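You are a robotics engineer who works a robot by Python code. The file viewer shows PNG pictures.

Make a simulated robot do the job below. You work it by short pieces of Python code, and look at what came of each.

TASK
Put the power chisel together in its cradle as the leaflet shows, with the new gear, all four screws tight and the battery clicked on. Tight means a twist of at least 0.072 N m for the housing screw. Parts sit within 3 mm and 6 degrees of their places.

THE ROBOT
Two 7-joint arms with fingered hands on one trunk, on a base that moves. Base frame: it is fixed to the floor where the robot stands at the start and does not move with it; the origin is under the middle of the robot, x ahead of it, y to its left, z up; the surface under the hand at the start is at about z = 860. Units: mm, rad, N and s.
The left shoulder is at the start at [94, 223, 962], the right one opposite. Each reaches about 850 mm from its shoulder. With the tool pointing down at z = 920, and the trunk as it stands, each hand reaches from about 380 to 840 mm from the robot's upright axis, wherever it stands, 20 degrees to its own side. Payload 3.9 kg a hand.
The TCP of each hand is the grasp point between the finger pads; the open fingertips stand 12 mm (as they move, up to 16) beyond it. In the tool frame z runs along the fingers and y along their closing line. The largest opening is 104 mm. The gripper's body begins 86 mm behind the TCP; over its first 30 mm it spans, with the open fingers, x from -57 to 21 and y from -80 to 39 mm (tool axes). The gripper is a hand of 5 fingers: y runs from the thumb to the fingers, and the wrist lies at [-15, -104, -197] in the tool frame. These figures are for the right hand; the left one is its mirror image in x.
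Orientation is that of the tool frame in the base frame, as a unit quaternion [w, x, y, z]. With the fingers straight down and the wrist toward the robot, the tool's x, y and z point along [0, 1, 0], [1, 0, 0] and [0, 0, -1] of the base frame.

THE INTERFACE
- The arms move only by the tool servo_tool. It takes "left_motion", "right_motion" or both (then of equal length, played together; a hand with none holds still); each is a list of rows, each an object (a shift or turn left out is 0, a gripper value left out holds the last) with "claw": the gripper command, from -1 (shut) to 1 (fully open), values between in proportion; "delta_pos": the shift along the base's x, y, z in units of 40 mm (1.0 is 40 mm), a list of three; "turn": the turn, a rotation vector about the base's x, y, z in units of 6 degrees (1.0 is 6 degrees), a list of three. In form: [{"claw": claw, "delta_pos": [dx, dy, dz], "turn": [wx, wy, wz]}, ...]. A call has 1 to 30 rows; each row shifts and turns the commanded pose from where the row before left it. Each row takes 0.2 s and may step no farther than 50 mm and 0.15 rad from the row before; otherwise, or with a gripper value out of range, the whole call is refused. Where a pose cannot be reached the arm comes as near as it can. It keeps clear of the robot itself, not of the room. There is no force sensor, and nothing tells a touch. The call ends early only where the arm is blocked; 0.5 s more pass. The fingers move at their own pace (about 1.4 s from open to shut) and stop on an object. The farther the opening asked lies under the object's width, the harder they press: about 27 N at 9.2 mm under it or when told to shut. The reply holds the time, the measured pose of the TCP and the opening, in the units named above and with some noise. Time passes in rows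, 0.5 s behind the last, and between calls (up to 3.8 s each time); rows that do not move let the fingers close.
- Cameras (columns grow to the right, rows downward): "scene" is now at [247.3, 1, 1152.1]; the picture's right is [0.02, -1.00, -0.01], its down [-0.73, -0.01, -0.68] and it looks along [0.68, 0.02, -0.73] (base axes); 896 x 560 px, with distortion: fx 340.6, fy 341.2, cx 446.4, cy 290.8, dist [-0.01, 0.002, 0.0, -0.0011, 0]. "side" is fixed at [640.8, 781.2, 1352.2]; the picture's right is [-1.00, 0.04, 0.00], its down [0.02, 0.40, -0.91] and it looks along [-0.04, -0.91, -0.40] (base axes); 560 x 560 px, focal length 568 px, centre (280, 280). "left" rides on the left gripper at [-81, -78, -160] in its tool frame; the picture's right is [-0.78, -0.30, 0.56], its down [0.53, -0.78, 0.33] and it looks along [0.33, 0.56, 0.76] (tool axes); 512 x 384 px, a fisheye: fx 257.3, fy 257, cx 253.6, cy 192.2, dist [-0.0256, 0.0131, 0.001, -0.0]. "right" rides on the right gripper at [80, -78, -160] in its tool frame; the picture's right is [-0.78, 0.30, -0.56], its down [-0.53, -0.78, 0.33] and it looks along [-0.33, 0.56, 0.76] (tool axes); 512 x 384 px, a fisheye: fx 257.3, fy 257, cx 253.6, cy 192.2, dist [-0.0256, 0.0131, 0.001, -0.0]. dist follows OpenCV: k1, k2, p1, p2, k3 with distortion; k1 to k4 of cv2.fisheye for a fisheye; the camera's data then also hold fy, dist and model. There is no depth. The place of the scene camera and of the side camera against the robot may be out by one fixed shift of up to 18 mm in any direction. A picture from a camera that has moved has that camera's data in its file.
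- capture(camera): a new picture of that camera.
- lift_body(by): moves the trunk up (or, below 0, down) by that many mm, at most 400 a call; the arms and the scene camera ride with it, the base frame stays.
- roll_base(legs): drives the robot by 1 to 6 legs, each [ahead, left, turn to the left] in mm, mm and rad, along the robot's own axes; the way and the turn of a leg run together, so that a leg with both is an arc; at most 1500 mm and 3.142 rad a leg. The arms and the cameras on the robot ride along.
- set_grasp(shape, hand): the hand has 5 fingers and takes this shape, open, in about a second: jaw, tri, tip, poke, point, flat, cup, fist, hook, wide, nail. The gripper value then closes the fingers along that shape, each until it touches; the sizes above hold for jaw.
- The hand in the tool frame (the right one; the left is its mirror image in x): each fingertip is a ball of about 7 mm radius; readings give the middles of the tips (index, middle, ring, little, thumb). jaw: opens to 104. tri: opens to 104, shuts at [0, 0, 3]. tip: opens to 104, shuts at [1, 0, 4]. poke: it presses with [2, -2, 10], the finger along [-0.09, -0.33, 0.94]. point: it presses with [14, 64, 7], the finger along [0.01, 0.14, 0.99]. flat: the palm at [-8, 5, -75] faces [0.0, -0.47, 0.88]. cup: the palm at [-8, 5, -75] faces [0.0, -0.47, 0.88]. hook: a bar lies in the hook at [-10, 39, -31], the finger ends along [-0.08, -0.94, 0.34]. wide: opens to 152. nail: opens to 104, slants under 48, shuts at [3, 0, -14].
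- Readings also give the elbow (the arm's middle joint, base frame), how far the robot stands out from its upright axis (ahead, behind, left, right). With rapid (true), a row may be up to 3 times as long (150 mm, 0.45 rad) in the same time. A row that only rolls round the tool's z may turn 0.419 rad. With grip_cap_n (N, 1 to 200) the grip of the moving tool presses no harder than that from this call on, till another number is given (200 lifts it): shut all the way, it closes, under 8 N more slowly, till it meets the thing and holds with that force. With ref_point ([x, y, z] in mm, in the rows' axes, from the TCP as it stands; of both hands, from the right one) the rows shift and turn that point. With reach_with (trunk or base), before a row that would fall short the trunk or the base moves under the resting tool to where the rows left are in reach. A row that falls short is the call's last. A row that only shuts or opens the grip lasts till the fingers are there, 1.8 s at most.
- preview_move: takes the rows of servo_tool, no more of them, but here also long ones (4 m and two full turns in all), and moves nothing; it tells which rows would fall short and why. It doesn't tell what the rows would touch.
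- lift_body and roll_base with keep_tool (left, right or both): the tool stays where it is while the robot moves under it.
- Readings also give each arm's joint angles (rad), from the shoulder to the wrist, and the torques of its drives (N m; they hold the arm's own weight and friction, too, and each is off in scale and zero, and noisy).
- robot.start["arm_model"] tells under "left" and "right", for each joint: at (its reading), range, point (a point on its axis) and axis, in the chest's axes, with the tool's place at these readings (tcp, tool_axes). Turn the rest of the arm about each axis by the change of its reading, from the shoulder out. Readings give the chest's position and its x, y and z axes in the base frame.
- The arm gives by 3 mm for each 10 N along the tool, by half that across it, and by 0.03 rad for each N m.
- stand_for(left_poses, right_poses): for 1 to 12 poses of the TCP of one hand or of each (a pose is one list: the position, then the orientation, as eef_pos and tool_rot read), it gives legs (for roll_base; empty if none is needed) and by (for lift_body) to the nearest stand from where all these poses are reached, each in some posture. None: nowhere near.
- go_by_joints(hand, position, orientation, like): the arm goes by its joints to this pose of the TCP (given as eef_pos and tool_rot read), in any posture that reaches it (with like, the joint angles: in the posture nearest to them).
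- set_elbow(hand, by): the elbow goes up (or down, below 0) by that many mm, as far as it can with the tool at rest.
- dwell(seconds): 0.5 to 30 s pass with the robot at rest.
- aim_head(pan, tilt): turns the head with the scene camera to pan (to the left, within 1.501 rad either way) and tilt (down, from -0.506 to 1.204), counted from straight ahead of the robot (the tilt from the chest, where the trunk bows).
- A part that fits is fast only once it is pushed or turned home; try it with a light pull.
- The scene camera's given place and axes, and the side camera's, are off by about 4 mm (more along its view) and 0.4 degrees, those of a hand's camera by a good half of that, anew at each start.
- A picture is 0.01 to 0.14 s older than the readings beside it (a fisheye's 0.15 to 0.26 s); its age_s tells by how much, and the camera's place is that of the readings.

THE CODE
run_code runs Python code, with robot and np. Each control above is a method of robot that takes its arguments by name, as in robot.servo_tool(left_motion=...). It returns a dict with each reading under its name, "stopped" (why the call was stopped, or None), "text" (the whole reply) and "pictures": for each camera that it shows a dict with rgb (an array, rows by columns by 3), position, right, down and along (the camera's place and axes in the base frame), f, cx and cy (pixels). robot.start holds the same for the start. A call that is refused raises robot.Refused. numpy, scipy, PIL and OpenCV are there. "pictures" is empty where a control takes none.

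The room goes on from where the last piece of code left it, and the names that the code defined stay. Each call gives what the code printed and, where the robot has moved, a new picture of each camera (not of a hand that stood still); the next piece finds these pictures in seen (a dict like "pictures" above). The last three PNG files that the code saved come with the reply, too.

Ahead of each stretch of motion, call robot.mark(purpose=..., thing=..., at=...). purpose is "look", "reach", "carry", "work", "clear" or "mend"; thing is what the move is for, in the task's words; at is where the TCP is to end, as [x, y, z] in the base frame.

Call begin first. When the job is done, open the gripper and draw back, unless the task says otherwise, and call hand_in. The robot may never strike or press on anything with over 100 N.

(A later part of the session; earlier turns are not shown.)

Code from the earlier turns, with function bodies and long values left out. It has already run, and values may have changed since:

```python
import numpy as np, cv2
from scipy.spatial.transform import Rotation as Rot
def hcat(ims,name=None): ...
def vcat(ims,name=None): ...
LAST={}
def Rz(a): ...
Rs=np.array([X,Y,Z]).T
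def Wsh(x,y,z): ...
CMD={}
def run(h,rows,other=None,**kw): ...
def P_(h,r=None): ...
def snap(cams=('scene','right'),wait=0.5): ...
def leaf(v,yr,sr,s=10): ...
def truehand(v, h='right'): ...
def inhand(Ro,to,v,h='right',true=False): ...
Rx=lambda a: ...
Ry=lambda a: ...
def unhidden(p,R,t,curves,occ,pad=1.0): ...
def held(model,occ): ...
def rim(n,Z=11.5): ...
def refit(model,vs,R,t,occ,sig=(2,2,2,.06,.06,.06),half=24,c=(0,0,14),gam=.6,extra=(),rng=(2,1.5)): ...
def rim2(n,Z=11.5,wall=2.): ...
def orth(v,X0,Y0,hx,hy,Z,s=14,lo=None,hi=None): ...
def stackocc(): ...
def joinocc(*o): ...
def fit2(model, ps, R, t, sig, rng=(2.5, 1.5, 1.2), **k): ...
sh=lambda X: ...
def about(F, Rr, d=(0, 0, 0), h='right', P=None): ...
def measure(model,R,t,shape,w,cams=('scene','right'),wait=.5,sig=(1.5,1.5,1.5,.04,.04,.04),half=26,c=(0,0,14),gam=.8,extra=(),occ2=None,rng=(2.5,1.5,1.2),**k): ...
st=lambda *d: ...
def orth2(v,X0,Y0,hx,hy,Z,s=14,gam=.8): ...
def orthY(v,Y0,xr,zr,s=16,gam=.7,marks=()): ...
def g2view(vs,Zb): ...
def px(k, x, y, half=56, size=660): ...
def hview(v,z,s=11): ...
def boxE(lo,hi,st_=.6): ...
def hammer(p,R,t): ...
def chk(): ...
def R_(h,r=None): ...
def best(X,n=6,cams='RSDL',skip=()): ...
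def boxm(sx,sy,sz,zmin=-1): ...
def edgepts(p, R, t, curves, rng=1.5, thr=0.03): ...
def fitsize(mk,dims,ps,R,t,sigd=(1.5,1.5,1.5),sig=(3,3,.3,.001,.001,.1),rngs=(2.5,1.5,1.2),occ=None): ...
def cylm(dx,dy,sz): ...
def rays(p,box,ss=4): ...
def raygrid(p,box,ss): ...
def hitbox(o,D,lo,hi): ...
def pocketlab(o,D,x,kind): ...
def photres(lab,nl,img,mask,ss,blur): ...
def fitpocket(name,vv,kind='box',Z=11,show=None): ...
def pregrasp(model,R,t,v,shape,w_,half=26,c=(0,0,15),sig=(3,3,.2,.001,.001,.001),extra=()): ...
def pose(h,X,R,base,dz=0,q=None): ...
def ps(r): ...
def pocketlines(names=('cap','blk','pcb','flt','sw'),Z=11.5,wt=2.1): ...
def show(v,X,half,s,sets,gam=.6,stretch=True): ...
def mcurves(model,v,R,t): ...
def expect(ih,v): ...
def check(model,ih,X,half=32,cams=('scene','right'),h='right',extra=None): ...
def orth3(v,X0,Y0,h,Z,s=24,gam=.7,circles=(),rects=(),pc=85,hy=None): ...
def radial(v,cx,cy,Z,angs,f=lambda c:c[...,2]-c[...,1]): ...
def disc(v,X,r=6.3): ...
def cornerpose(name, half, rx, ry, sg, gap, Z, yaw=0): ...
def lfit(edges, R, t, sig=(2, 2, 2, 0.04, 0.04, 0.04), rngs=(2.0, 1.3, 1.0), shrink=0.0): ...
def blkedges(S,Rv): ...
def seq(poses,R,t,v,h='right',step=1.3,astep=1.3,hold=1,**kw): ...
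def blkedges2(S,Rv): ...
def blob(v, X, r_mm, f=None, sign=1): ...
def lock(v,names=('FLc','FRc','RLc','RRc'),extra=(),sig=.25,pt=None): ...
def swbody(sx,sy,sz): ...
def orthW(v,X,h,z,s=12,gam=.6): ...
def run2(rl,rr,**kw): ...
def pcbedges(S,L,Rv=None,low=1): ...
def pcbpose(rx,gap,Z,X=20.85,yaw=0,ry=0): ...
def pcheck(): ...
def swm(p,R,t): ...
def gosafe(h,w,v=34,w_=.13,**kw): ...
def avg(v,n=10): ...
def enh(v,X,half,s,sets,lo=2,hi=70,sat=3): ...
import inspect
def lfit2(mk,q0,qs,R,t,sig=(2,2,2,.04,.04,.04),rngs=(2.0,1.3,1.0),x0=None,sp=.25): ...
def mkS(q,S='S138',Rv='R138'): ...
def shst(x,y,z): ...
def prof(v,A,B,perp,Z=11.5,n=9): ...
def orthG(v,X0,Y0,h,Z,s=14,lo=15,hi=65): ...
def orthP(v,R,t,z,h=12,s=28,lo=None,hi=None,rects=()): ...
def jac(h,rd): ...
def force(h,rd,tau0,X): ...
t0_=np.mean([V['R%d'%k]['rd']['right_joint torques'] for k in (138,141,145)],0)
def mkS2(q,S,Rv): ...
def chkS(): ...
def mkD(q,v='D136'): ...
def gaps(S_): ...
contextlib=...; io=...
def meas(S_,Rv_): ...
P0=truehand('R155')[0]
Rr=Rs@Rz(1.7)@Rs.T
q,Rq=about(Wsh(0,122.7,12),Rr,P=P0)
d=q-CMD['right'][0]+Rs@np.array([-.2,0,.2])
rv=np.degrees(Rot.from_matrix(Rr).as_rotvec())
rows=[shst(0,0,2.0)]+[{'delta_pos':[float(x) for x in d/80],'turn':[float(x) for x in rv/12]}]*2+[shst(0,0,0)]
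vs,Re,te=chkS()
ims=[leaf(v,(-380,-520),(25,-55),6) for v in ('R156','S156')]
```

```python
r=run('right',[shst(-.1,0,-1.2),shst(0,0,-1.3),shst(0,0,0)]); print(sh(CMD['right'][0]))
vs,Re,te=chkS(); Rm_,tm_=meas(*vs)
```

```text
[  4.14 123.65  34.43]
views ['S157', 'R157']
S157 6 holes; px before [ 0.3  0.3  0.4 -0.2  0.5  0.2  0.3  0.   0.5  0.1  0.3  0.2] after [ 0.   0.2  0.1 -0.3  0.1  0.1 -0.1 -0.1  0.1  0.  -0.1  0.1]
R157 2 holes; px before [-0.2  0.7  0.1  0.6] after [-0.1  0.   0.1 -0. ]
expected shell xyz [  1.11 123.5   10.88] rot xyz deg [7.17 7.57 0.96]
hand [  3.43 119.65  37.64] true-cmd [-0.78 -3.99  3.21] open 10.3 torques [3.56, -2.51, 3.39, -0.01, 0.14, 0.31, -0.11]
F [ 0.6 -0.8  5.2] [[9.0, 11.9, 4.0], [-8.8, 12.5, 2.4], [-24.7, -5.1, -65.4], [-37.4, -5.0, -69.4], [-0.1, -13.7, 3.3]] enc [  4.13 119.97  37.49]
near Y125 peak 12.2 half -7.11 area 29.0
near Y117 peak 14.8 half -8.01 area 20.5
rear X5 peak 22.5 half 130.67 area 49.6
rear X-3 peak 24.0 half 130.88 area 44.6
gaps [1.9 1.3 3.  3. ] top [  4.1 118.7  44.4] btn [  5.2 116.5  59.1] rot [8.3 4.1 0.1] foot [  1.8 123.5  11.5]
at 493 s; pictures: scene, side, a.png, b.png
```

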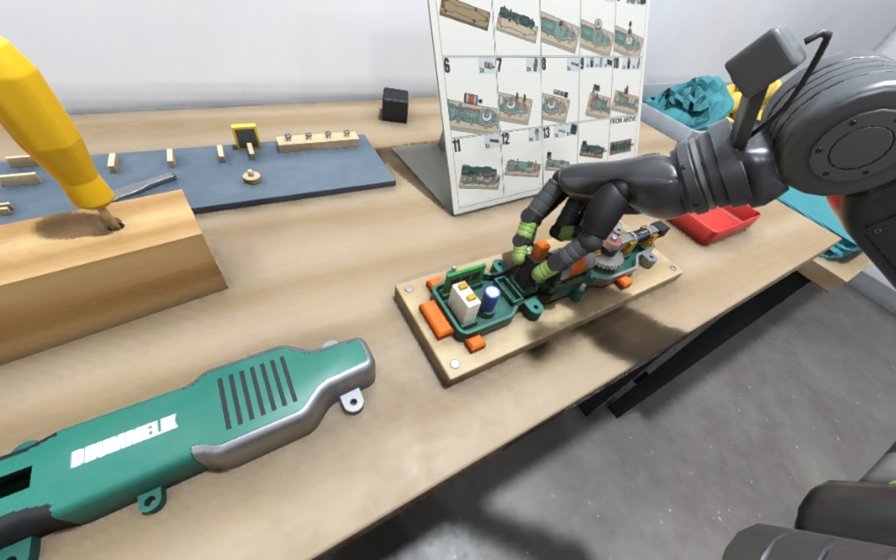

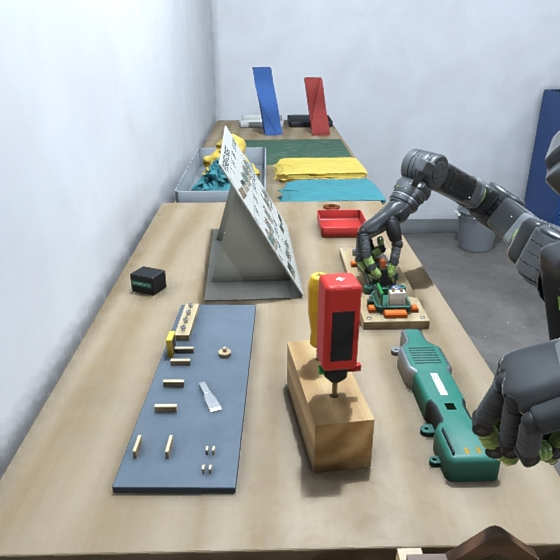

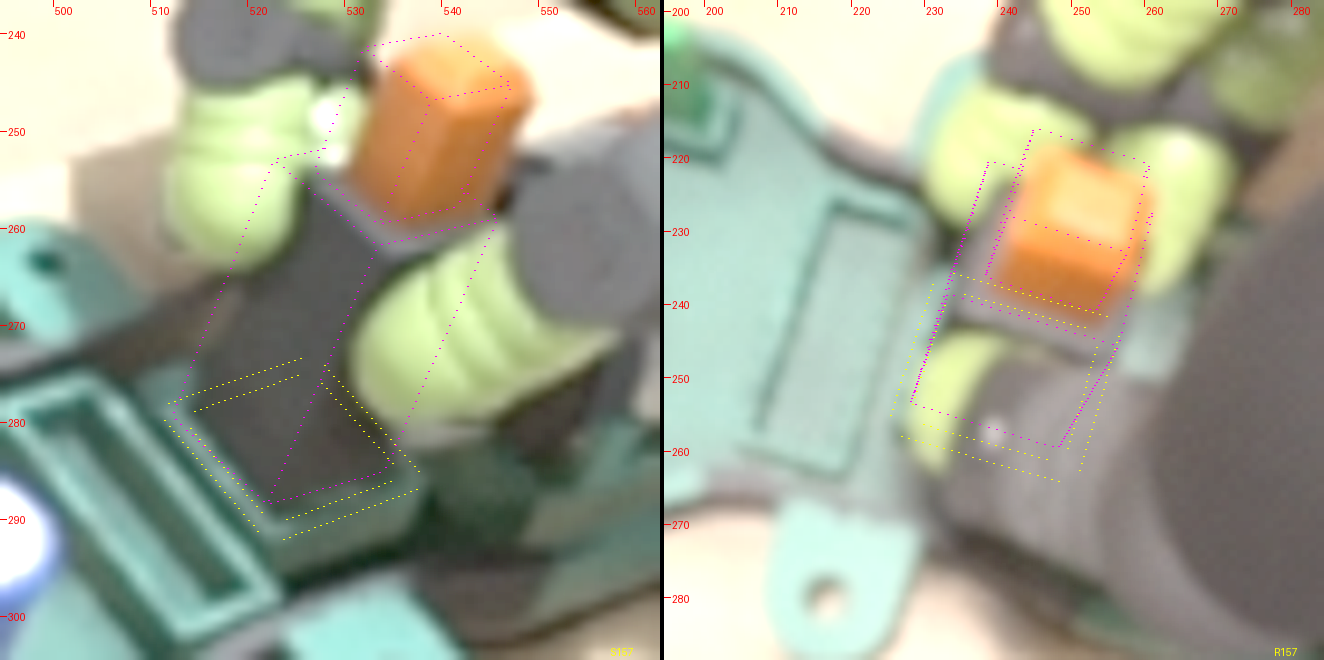

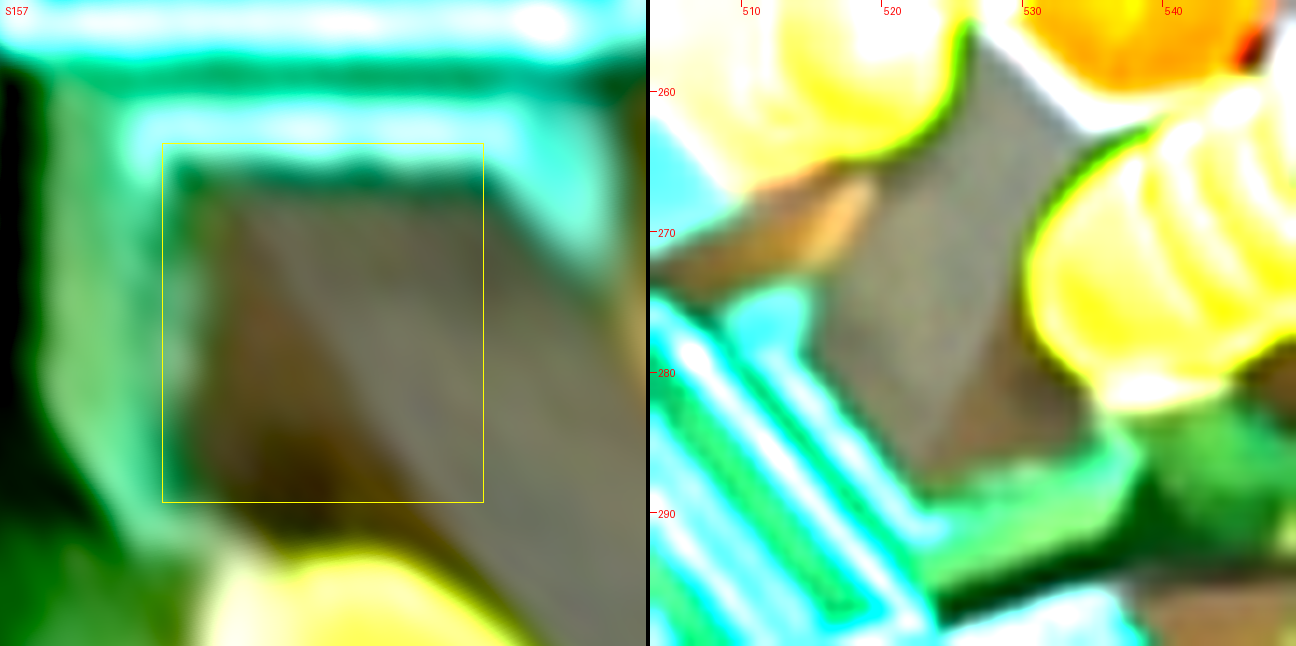

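```python
for k in (144,145,146,148,149,151,152,153,154,155,156,157):
    o=[]
    for x in (-6,-2,2,6):
        c=prof('S%d'%k,(x,137),(x,123),(1.5,0)); L=c.mean(1); s=np.linspace(137,123,29); b=L[20:26].mean(); pk=L[6:11].max()
        o.append((round(float(pk)),round(float(np.interp(-(pk+b)/2,-L[8:16],s[8:16])),2),round(float(L[12:19].min()-b),1)))
    print(k,o)
avg('S157',25)
Rq_,tq_=Rs@Rx(7.3)@Ry(4.3),Wsh(1.2,123.0,11.4)
hcat([enh('S157',Wsh(2,122,18),22,760,[],lo=1,hi=55,sat=2.),enh('S157',Wsh(2,122,18),22,760,[((255,0,255),mcurves(swm,'S157',Rq_,tq_)),((255,255,0),pocketlines(['sw']))],lo=1,hi=55,sat=2.)],'b.png')
vs=snap(('side',),wait=0); avg(vs[0],30); lock(vs[0]); print(vs)
hcat([enh(vs[0],Wsh(0,123,30),40,760,[],lo=1,hi=60,sat=1.5),enh(vs[0],Wsh(0,123,30),40,760,[((255,0,255),mcurves(swm,vs[0],Rq_,tq_)),((255,255,0),pocketlines(['sw','flt']))],lo=1,hi=60,sat=1.5)],'a.png')
```

```text
144 [(82, 131.56, -1.5), (58, 131.52, -3.1), (61, 131.47, -4.5), (49, 131.46, -3.7)]
145 [(84, 131.67, -3.8), (69, 131.59, -4.2), (75, 131.74, -6.1), (66, 131.43, -1.4)]
146 [(92, 131.46, -1.0), (75, 131.68, -3.8), (99, 131.52, -5.3), (68, 131.38, -3.4)]
148 [(81, 131.55, 0.1), (78, 131.54, -2.6), (89, 131.46, -5.7), (74, 131.42, -3.9)]
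149 [(76, 131.58, -1.2), (47, 131.7, -2.5), (53, 131.58, -3.9), (48, 131.36, -3.1)]
151 [(61, 131.8, -3.2), (60, 131.66, -3.1), (59, 131.92, -4.7), (68, 131.6, -3.5)]
152 [(62, 131.73, -2.4), (70, 131.57, -3.0), (74, 131.82, -5.3), (81, 131.54, -4.2)]
153 [(55, 131.78, -1.8), (68, 131.61, -1.2), (58, 131.81, -4.9), (72, 131.61, -3.5)]
154 [(58, 131.86, -3.8), (66, 131.67, -1.7), (68, 131.91, -6.1), (75, 131.62, -3.7)]
155 [(60, 131.76, -2.9), (73, 131.58, -0.9), (65, 131.45, -3.5), (74, 131.5, -3.4)]
156 [(67, 131.81, -5.6), (66, 131.6, -1.0), (68, 131.9, -5.5), (68, 131.63, -3.5)]
157 [(68, 131.65, -2.4), (82, 131.65, -3.4), (74, 131.62, -4.3), (75, 131.39, -3.9)]
views ['D158']
D158 4 holes; px before [-0.1  0.  -0.2 -0.3  0.   0.3 -0.   0.6] after [ 0.  -0.1 -0.1 -0.5  0.1  0.1  0.   0.5]
['D158']
at 493 s; pictures: b.png, a.png
```

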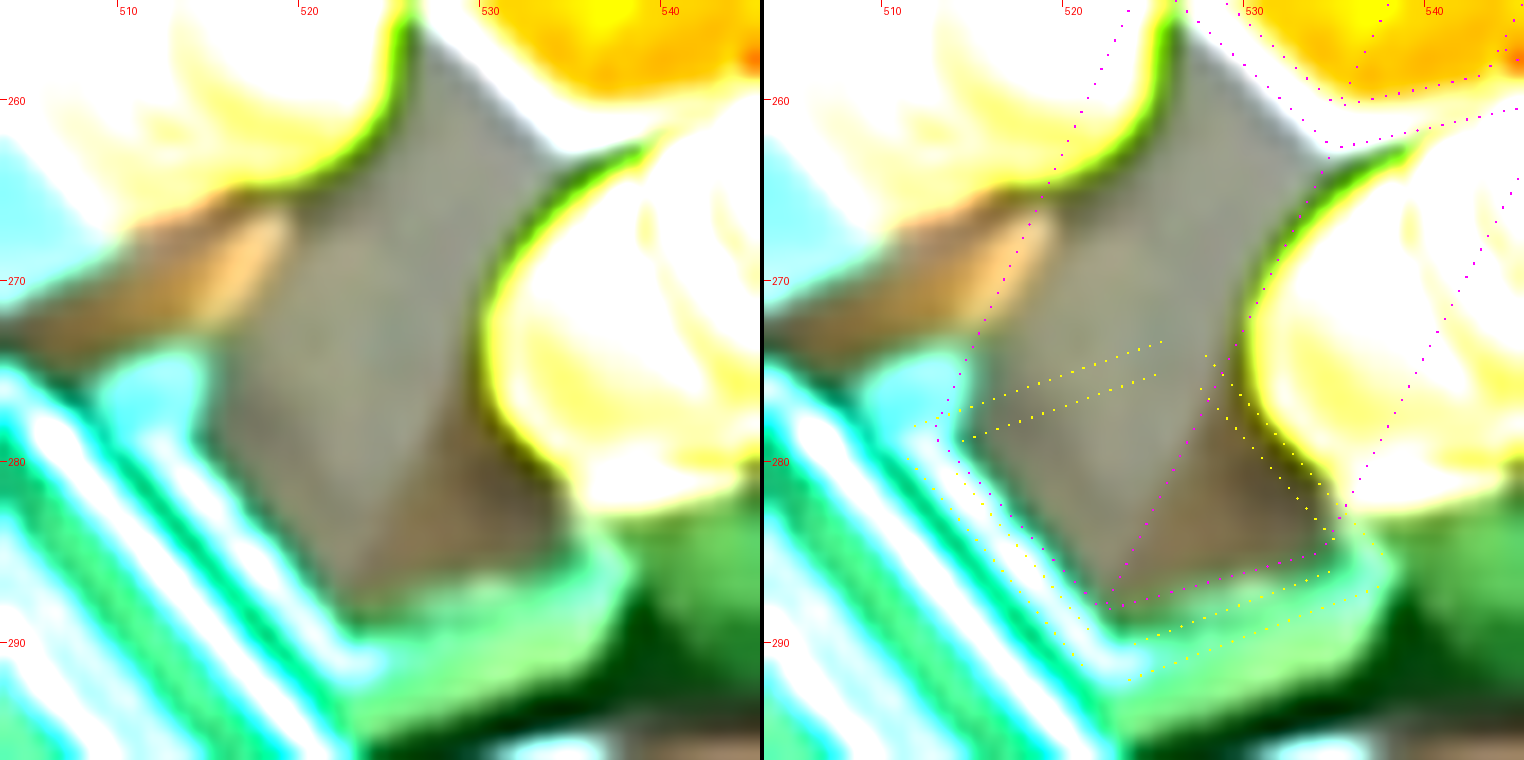

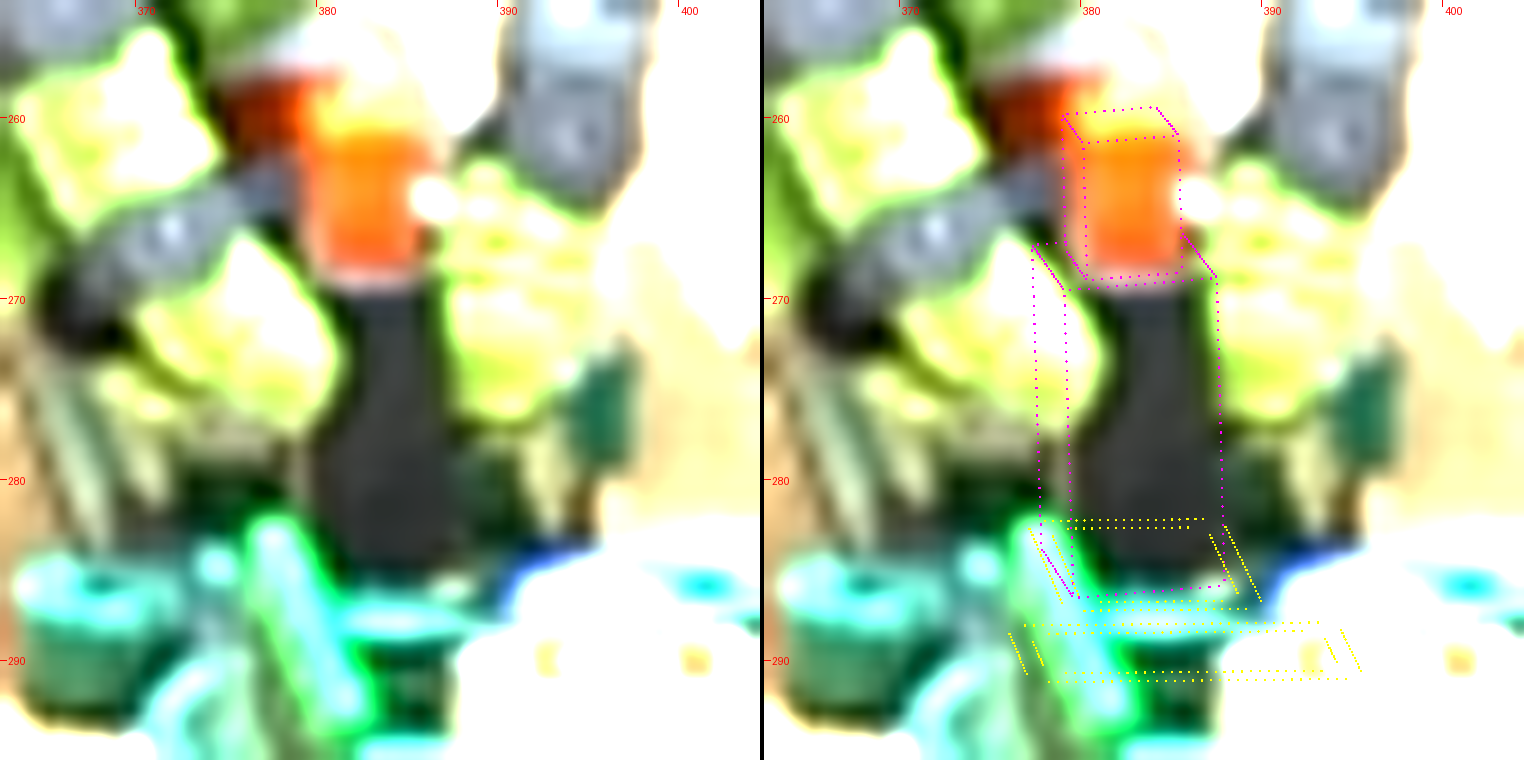

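```python
r=run('right',[shst(0,0,2.0),shst(-.3,-1.3,.1),shst(0,0,0),shst(0,0,-1.1),shst(0,0,-1.1),shst(0,0,0)]); print(sh(CMD['right'][0]))
vs,Re,te=chkS(); Rm_,tm_=meas(*vs)
```

```text
[  3.84 122.35  34.33]
views ['S159', 'R159']
S159 6 holes; px before [ 0.3  0.3  0.3 -0.1  0.4  0.2  0.2  0.1  0.4  0.2  0.5  0.3] after [-0.   0.1 -0.  -0.2  0.   0.1 -0.1 -0.1  0.1  0.   0.2  0.1]
R159 2 holes; px before [ 0.1 -0.1  0.3 -0.4] after [-0.   0.1  0.  -0.1]
expected shell xyz [  0.76 121.6   10.07] rot xyz deg [7.29 7.48 1.03]
hand [  3.04 117.69  36.83] true-cmd [-0.88 -4.64  2.5 ] open 10.3 torques [3.75, -2.11, 3.63, -0.47, 0.03, 0.16, -0.12]
F [1.2 0.6 4. ] [[9.0, 11.9, 4.0], [-8.8, 12.5, 2.4], [-24.7, -5.1, -65.4], [-37.4, -5.0, -69.4], [-0.1, -13.7, 3.3]] enc [  2.91 118.09  36.33]
near Y125 peak 10.5 half -7.99 area 19.2
near Y117 peak 9.8 half -8.59 area 6.6
rear X5 peak 29.6 half 130.52 area 73.8
rear X-3 peak 32.2 half 130.51 area 76.5
gaps [0.8 0.3 4.5 5.3] top [  3.2 115.5  43.4] btn [  6.9 115.   57.8] rot [ 1.9 14.5 -2.2] foot [ -5.1 116.8  11.1]
at 495 s; pictures: scene, side, a.png, b.png
```

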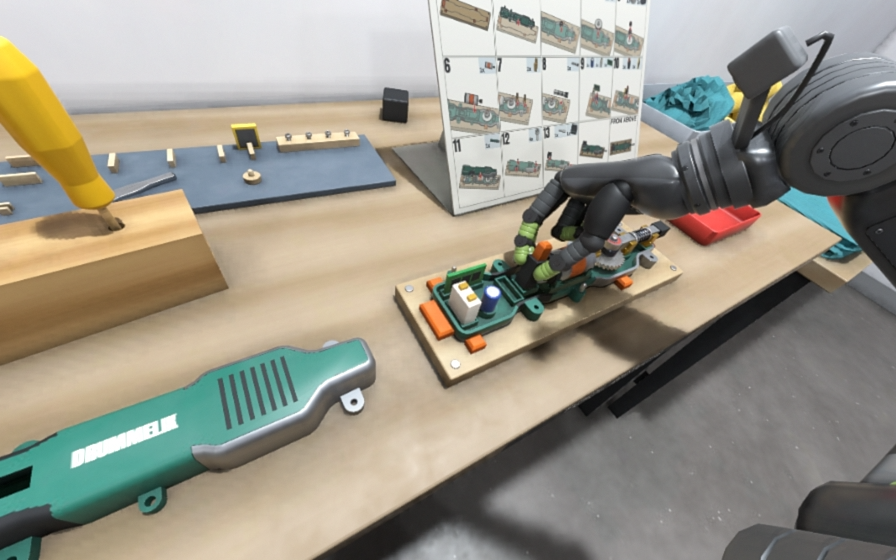

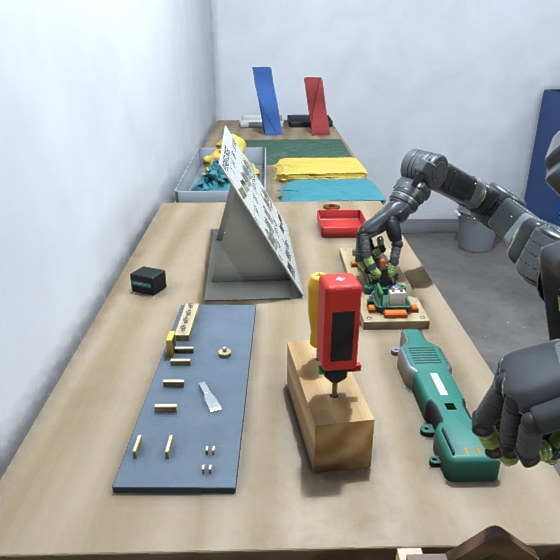

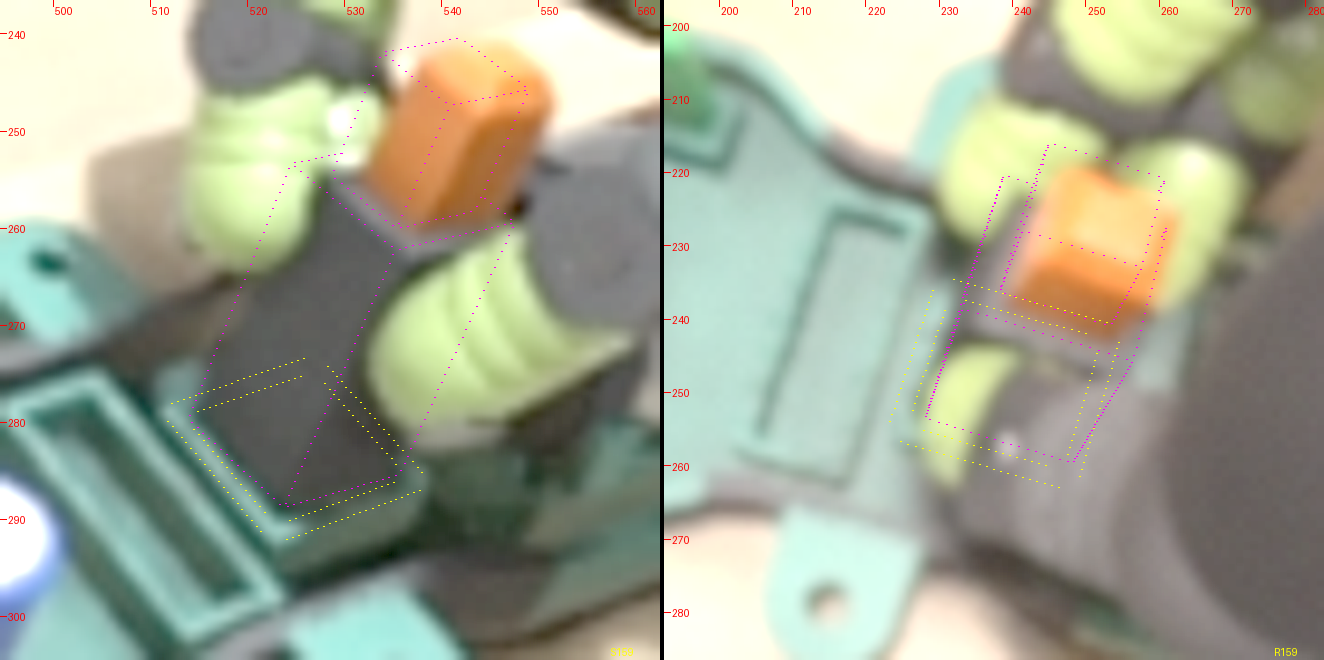

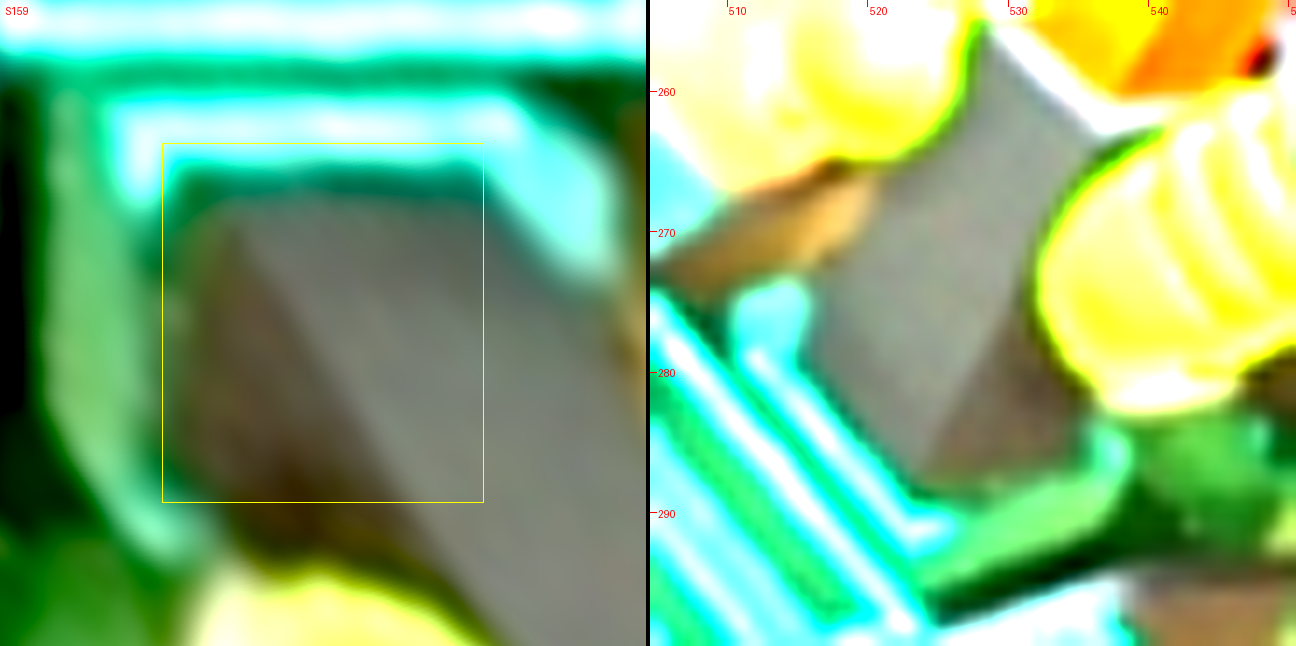

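```python
def need(rx,ry,yaw,depth,a=8,b=9,H=33):
    R=Rot.from_rotvec(np.radians([rx,ry,yaw])).as_matrix(); c=np.array([[i*a,j*b,0] for i,j in((1,-1),(1,1),(-1,1),(-1,-1))])@R.T; up=R[:,2]
    z0=c[:,2].max()+depth  # rim plane
    P=list(c)+[p+up*(z0-p[2])/up[2] for p in c]; P=np.array(P); return (P[:,0].max()-P[:,0].min()-2*a).round(2),(P[:,1].max()-P[:,1].min()-2*b).round(2)
for rx,ry in((5,4),(7,6),(11,4),(3,3),(4,0),(6,0)):
    print((rx,ry),[(y,need(rx,ry,y,0)) for y in(-2,-1,0,1,2)])
def mkS3(q,S,Rv):
    a,b,H,c,d,G=q
    return [e for i,e in enumerate(mkS(q,S,Rv)) if i not in(3,)]+[(S,(-a,b,1),(-a,b,14),(0,b,8),1)]
Rb,tb,q=lfit2(lambda q:mkS3(q,'S159','R159'),(7.8,8.9,33.4,4.94,5.84,48.3),(.5,.3,.3,.05,.05,.3),Rs@Rx(11.5)@Ry(4.5),Wsh(.6,122.4,10.9),sig=(1,1,1,.04,.04,.04),rngs=(1.5,1.2,1.))
print([sh(tb+Rb@np.array([a*q[0],b*q[1],0])).round(1) for a,b in((1,-1),(1,1),(-1,1),(-1,-1))])
hcat([show(v,Wsh(0,120,28),36,760,[((0,255,0),mcurves(swm,v,Rb,tb)),((255,0,255),pocketlines(['sw']))]) for v in ['S159','R159']],'a.png')
```

```text
(5, 4) [(-2, (np.float64(0.71), np.float64(0.67))), (-1, (np.float64(0.41), np.float64(0.4))), (0, (np.float64(0.15), np.float64(0.17))), (1, (np.float64(0.41), np.float64(0.39))), (2, (np.float64(0.72), np.float64(0.66)))]
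(7, 6) [(-2, (np.float64(0.82), np.float64(0.79))), (-1, (np.float64(0.51), np.float64(0.52))), (0, (np.float64(0.32), np.float64(0.34))), (1, (np.float64(0.52), np.float64(0.51))), (2, (np.float64(0.83), np.float64(0.78)))]
(11, 4) [(-2, (np.float64(0.77), np.float64(1.0))), (-1, (np.float64(0.47), np.float64(0.73))), (0, (np.float64(0.28), np.float64(0.55))), (1, (np.float64(0.48), np.float64(0.72))), (2, (np.float64(0.79), np.float64(0.99)))]
(3, 3) [(-2, (np.float64(0.66), np.float64(0.6))), (-1, (np.float64(0.36), np.float64(0.32))), (0, (np.float64(0.07), np.float64(0.07))), (1, (np.float64(0.36), np.float64(0.32))), (2, (np.float64(0.67), np.float64(0.59)))]
(4, 0) [(-2, (np.float64(0.62), np.float64(0.59))), (-1, (np.float64(0.31), np.float64(0.32))), (0, (np.float64(0.0), np.float64(0.04))), (1, (np.float64(0.31), np.float64(0.32))), (2, (np.float64(0.62), np.float64(0.59)))]
(6, 0) [(-2, (np.float64(0.62), np.float64(0.65))), (-1, (np.float64(0.31), np.float64(0.38))), (0, (np.float64(-0.0), np.float64(0.1))), (1, (np.float64(0.31), np.float64(0.38))), (2, (np.float64(0.62), np.float64(0.65)))]
res {0: [], 1: [0.1], 2: [-0.0, 0.7, -0.2, -0.3], 3: [0.5], 4: [0.1, -0.1, -0.0], 5: [-0.2], 6: [], 7: [-0.0], 8: [-0.2, -0.1], 9: [-0.1], 10: [0.0, -0.1], 11: [-0.7, -0.0], 12: [-0.1, 0.1], 13: [-0.1, 0.0], 14: [0.1, 0.3], 15: [], 16: [-0.1, -0.0], 17: [0.0, -0.1, -0.1]}
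sd [0.36 0.69 0.31 1.   0.56 0.96 0.12 0.28 0.28 0.05 0.05 0.25] q [ 7.69  8.54 33.62  4.93  5.83 48.3 ]
shell xyz [  1.   122.87  10.92] rot xyz deg [11.52  4.12  0.66]
[array([  8.7, 114.6,   8.7]), array([  8.6, 131.4,  12.1]), array([ -6.7, 131.1,  13.2]), array([ -6.6, 114.4,   9.8])]
at 495 s; pictures: a.png
```

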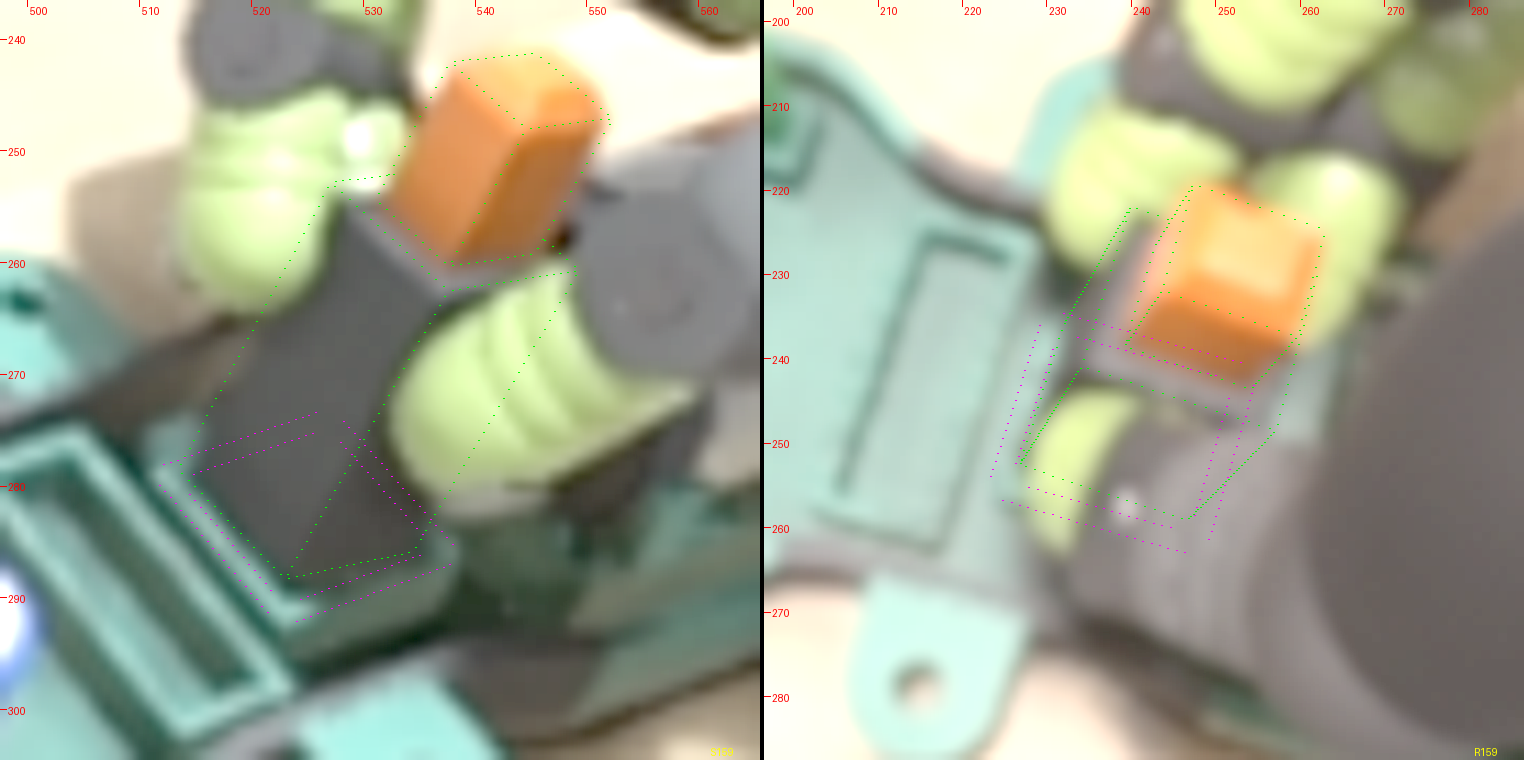

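```python
def turnabout(Fp,rx,ry,rz,d,n,view):
    P0=truehand(view)[0]; Rr=Rs@Rot.from_rotvec(np.radians([rx,ry,rz])).as_matrix()@Rs.T
    q,Rq=about(Fp,Rr,P=P0); dd=q-CMD['right'][0]+Rs@np.array(d,float); rv=np.degrees(Rot.from_matrix(Rr).as_rotvec())
    return [{'delta_pos':[float(x) for x in dd/40/n],'turn':[float(x) for x in rv/6/n]}]*n
rows=turnabout(Wsh(1,113.8,9.3),-5,-4,-.3,(-.5,0,.9),5,'R159')+[shst(0,0,0)]
r=run('right',rows); print(sh(CMD['right'][0]))
ihS=inhand(Rb,tb,'R159',true=True)
def meas(S_,Rv_):
    Re,te=expect(ihS,Rv_)
    with contextlib.redirect_stdout(io.StringIO()):
        R,t,q=lfit2(lambda q:[e for i,e in enumerate(mkS3(q,S_,Rv_)) if i not in(2,3)],(7.8,8.8,33.5,4.94,5.84,48.3),(.01,)*6,Re,te,sig=(1.5,1.5,1.5,.05,.05,.06))
    print('gaps',gaps(S_),'top',sh(t+R@[0,0,33.4]).round(1),'rot',np.degrees(Rot.from_matrix(Rs.T@R).as_rotvec()).round(1),'foot',sh(t).round(1),[sh(t+R@np.array([a*7.8,b*8.8,0])).round(1) for a,b in((1,-1),(1,1),(-1,1),(-1,-1))])
    hcat([show(v,Wsh(0,120,28),36,660,[((0,255,0),mcurves(swm,v,R,t)),((255,0,255),pocketlines(['sw']))]) for v in (S_,Rv_)],'a.png'); return R,t
vs,Re,te=chkS(); Rm_,tm_=meas(*vs)
```

```text
[  1.45 124.73  34.86]
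views ['S160', 'R160']
S160 5 holes; px before [ 0.3  0.3  0.3 -0.1  0.3  0.2  0.4  0.1  0.3  0.3] after [ 0.   0.1  0.  -0.2 -0.   0.   0.1 -0.  -0.   0.1]
R160 2 holes; px before [0.7 0.7 1.  0.4] after [-0.1  0.1  0.1 -0. ]
expected shell xyz [  0.59 124.11  11.09] rot xyz deg [6.32 0.17 0.59]
hand [  0.81 121.3   37.44] true-cmd [-0.7  -3.42  2.58] open 10.4 torques [3.82, -2.04, 3.76, -0.53, 0.02, 0.37, -0.09]
F [0.1 0.4 4. ] [[9.0, 11.9, 4.0], [-8.8, 12.5, 2.4], [-24.7, -5.1, -65.4], [-37.4, -5.0, -69.4], [-0.1, -13.7, 3.3]] enc [  1.2  122.46  37.14]
near Y125 peak 9.3 half -8.59 area 6.3
near Y117 peak 18.0 half -8.16 area 21.9
rear X5 peak 13.8 half 131.07 area 21.7
rear X-3 peak 11.6 half 131.17 area 15.7
gaps [0.4 1.7 1.6 1.3] top [  0.7 120.9  44.9] rot [ 4.8 -1.5  0.5] foot [  1.5 123.7  11.6] [array([  9.4, 115. ,  11.1]), array([  9.2, 132.5,  12.5]), array([ -6.4, 132.4,  12.1]), array([ -6.2, 114.9,  10.7])]
at 497 s; pictures: scene, right, side, b.png, a.png
```

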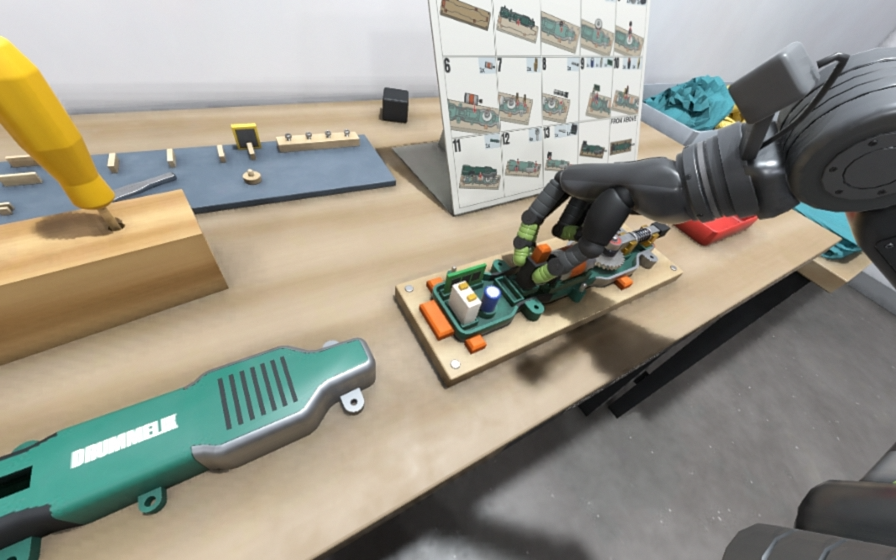

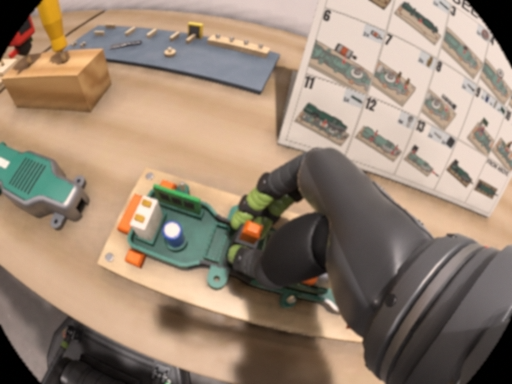

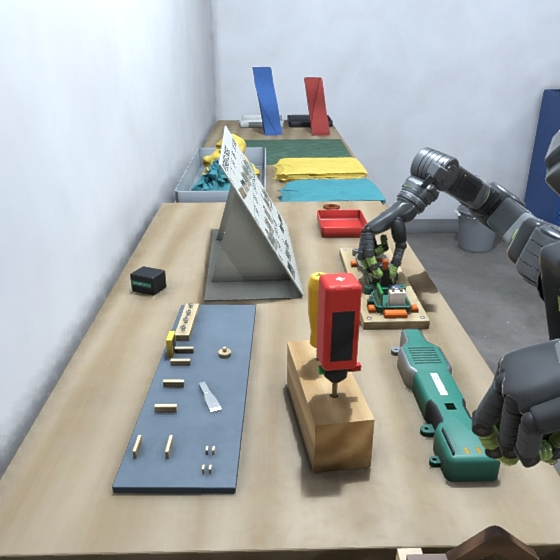

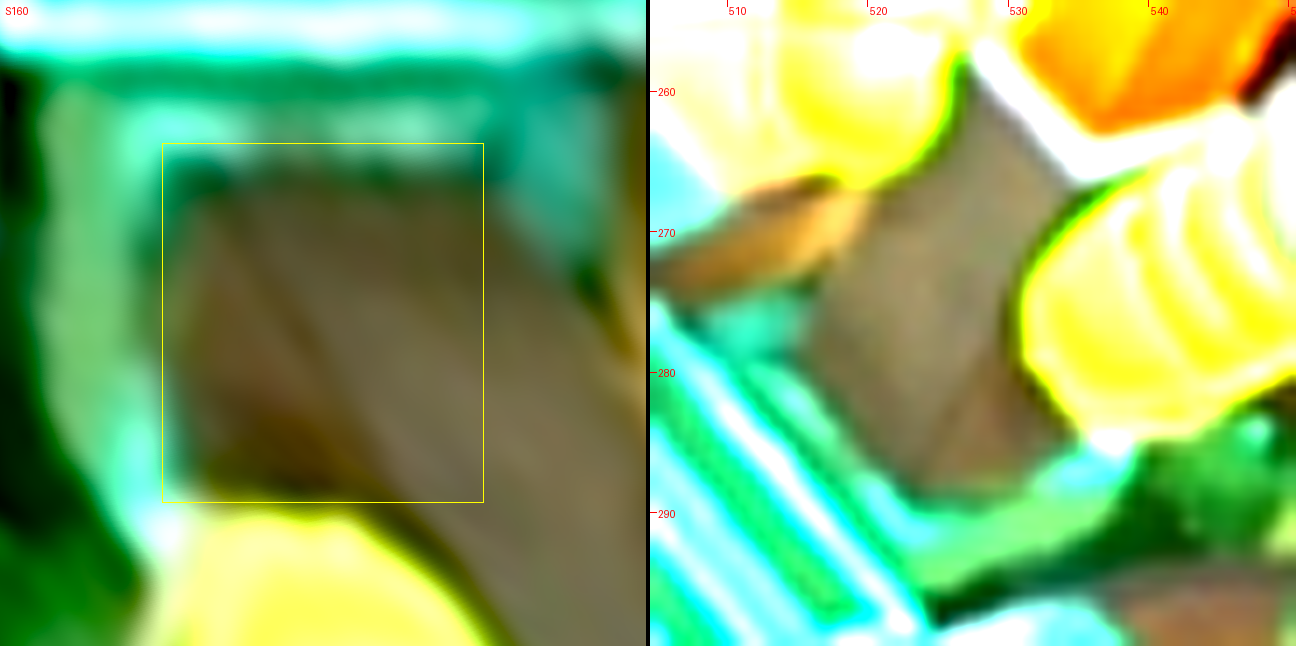

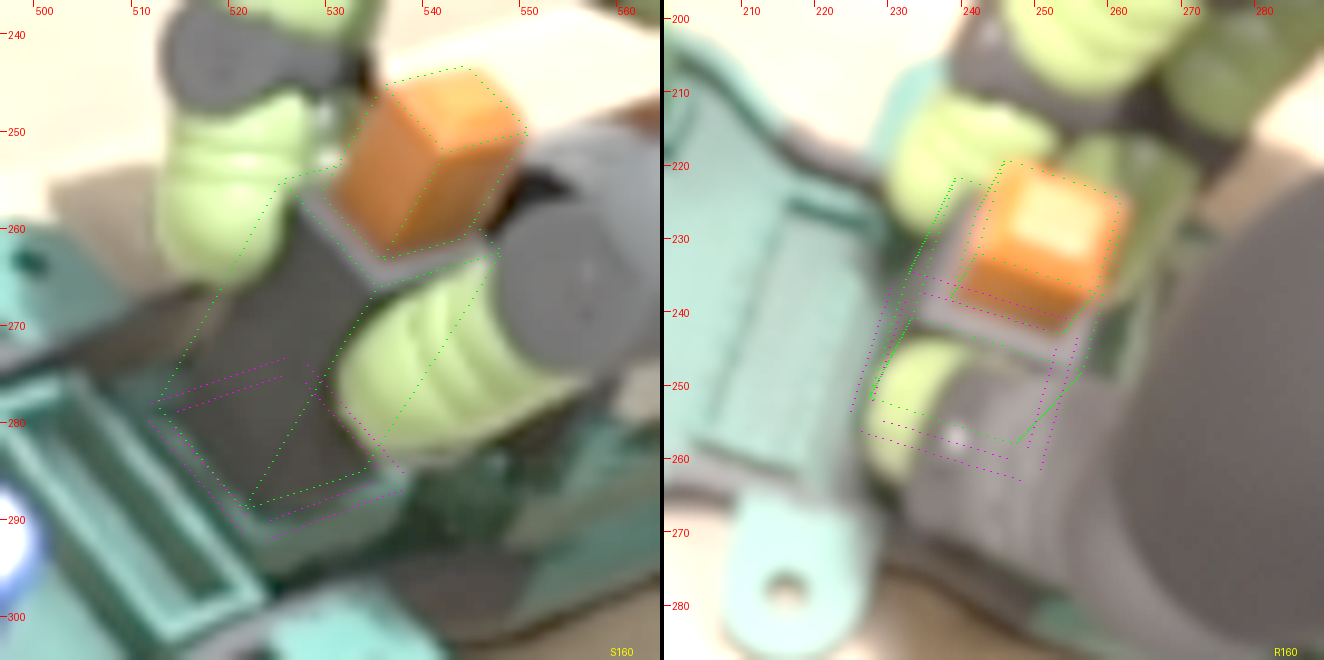

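```python
robot.mark(purpose='work',thing='switch',at=[float(x) for x in P_('right')-[0,0,8]])
def Fz():
    F,res=force('right',LAST,t0_,Wsh(0,123,12)); return Rs.T@F
steps=[('lift/fwd',[shst(0,-.6,.6),shst(0,-.8,0)]),('near',[shst(-.7,0,0),shst(-.6,0,0)])]
for nm,rows in steps:
    r=run('right',rows); F=Fz(); print(nm,F.round(1),sh(P_('right')).round(1),sh(CMD['right'][0]).round(1))
    if F[2]<1.2: break
vs,Re,te=chkS(); Rm_,tm_=meas(*vs)
```

```text
lift/fwd [-0.3  0.7  2. ] [  0.9 121.3  35.6] [  1.5 123.3  35.5]
near [ 1.8  1.7 -0.1] [ -0.1 120.1  37.6] [  0.2 123.3  35.5]
views ['S161', 'R161']
S161 5 holes; px before [ 0.2  0.3  0.3 -0.1  0.2  0.1 -0.2 -0.2 -0.1 -0.1] after [ 0.1  0.3  0.3 -0.1  0.1  0.1 -0.3 -0.2 -0.2 -0.1]
R161 3 holes; px before [ 0.6  0.4  0.8  0.3 -0.1  0.6] after [ 0.1  0.1  0.2 -0.2 -0.2  0.1]
expected shell xyz [ -0.57 122.88   9.68] rot xyz deg [6.18 0.12 0.58]
hand [ -0.37 120.13  36.04] true-cmd [-0.58 -3.19  0.58] open 10.2 torques [4.34, -2.39, 4.82, -1.0, 0.16, 0.45, -0.09]
F [2.  1.3 0.5] [[9.0, 11.9, 4.0], [-8.2, 12.5, 2.9], [-24.7, -5.1, -65.4], [-37.4, -5.0, -69.4], [-0.1, -12.5, 3.8]] enc [ -0.05 120.46  36.76]
near Y125 peak 11.9 half -8.72 area 9.0
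near Y117 peak 13.4 half -8.55 area 7.9
rear X5 peak 13.9 half 130.56 area 31.0
rear X-3 peak 18.2 half 130.8 area 33.7
gaps [0.1 0.3 2.2 2.4] top [ -0.2 120.3  43.3] rot [ 4.2 -1.7 -0.1] foot [  0.8 122.8  10. ] [array([  8.6, 114. ,   9.6]), array([  8.6, 131.5,  10.9]), array([ -7. , 131.6,  10.5]), array([ -7. , 114. ,   9.2])]
at 499 s; pictures: scene, side, b.png, a.png
```

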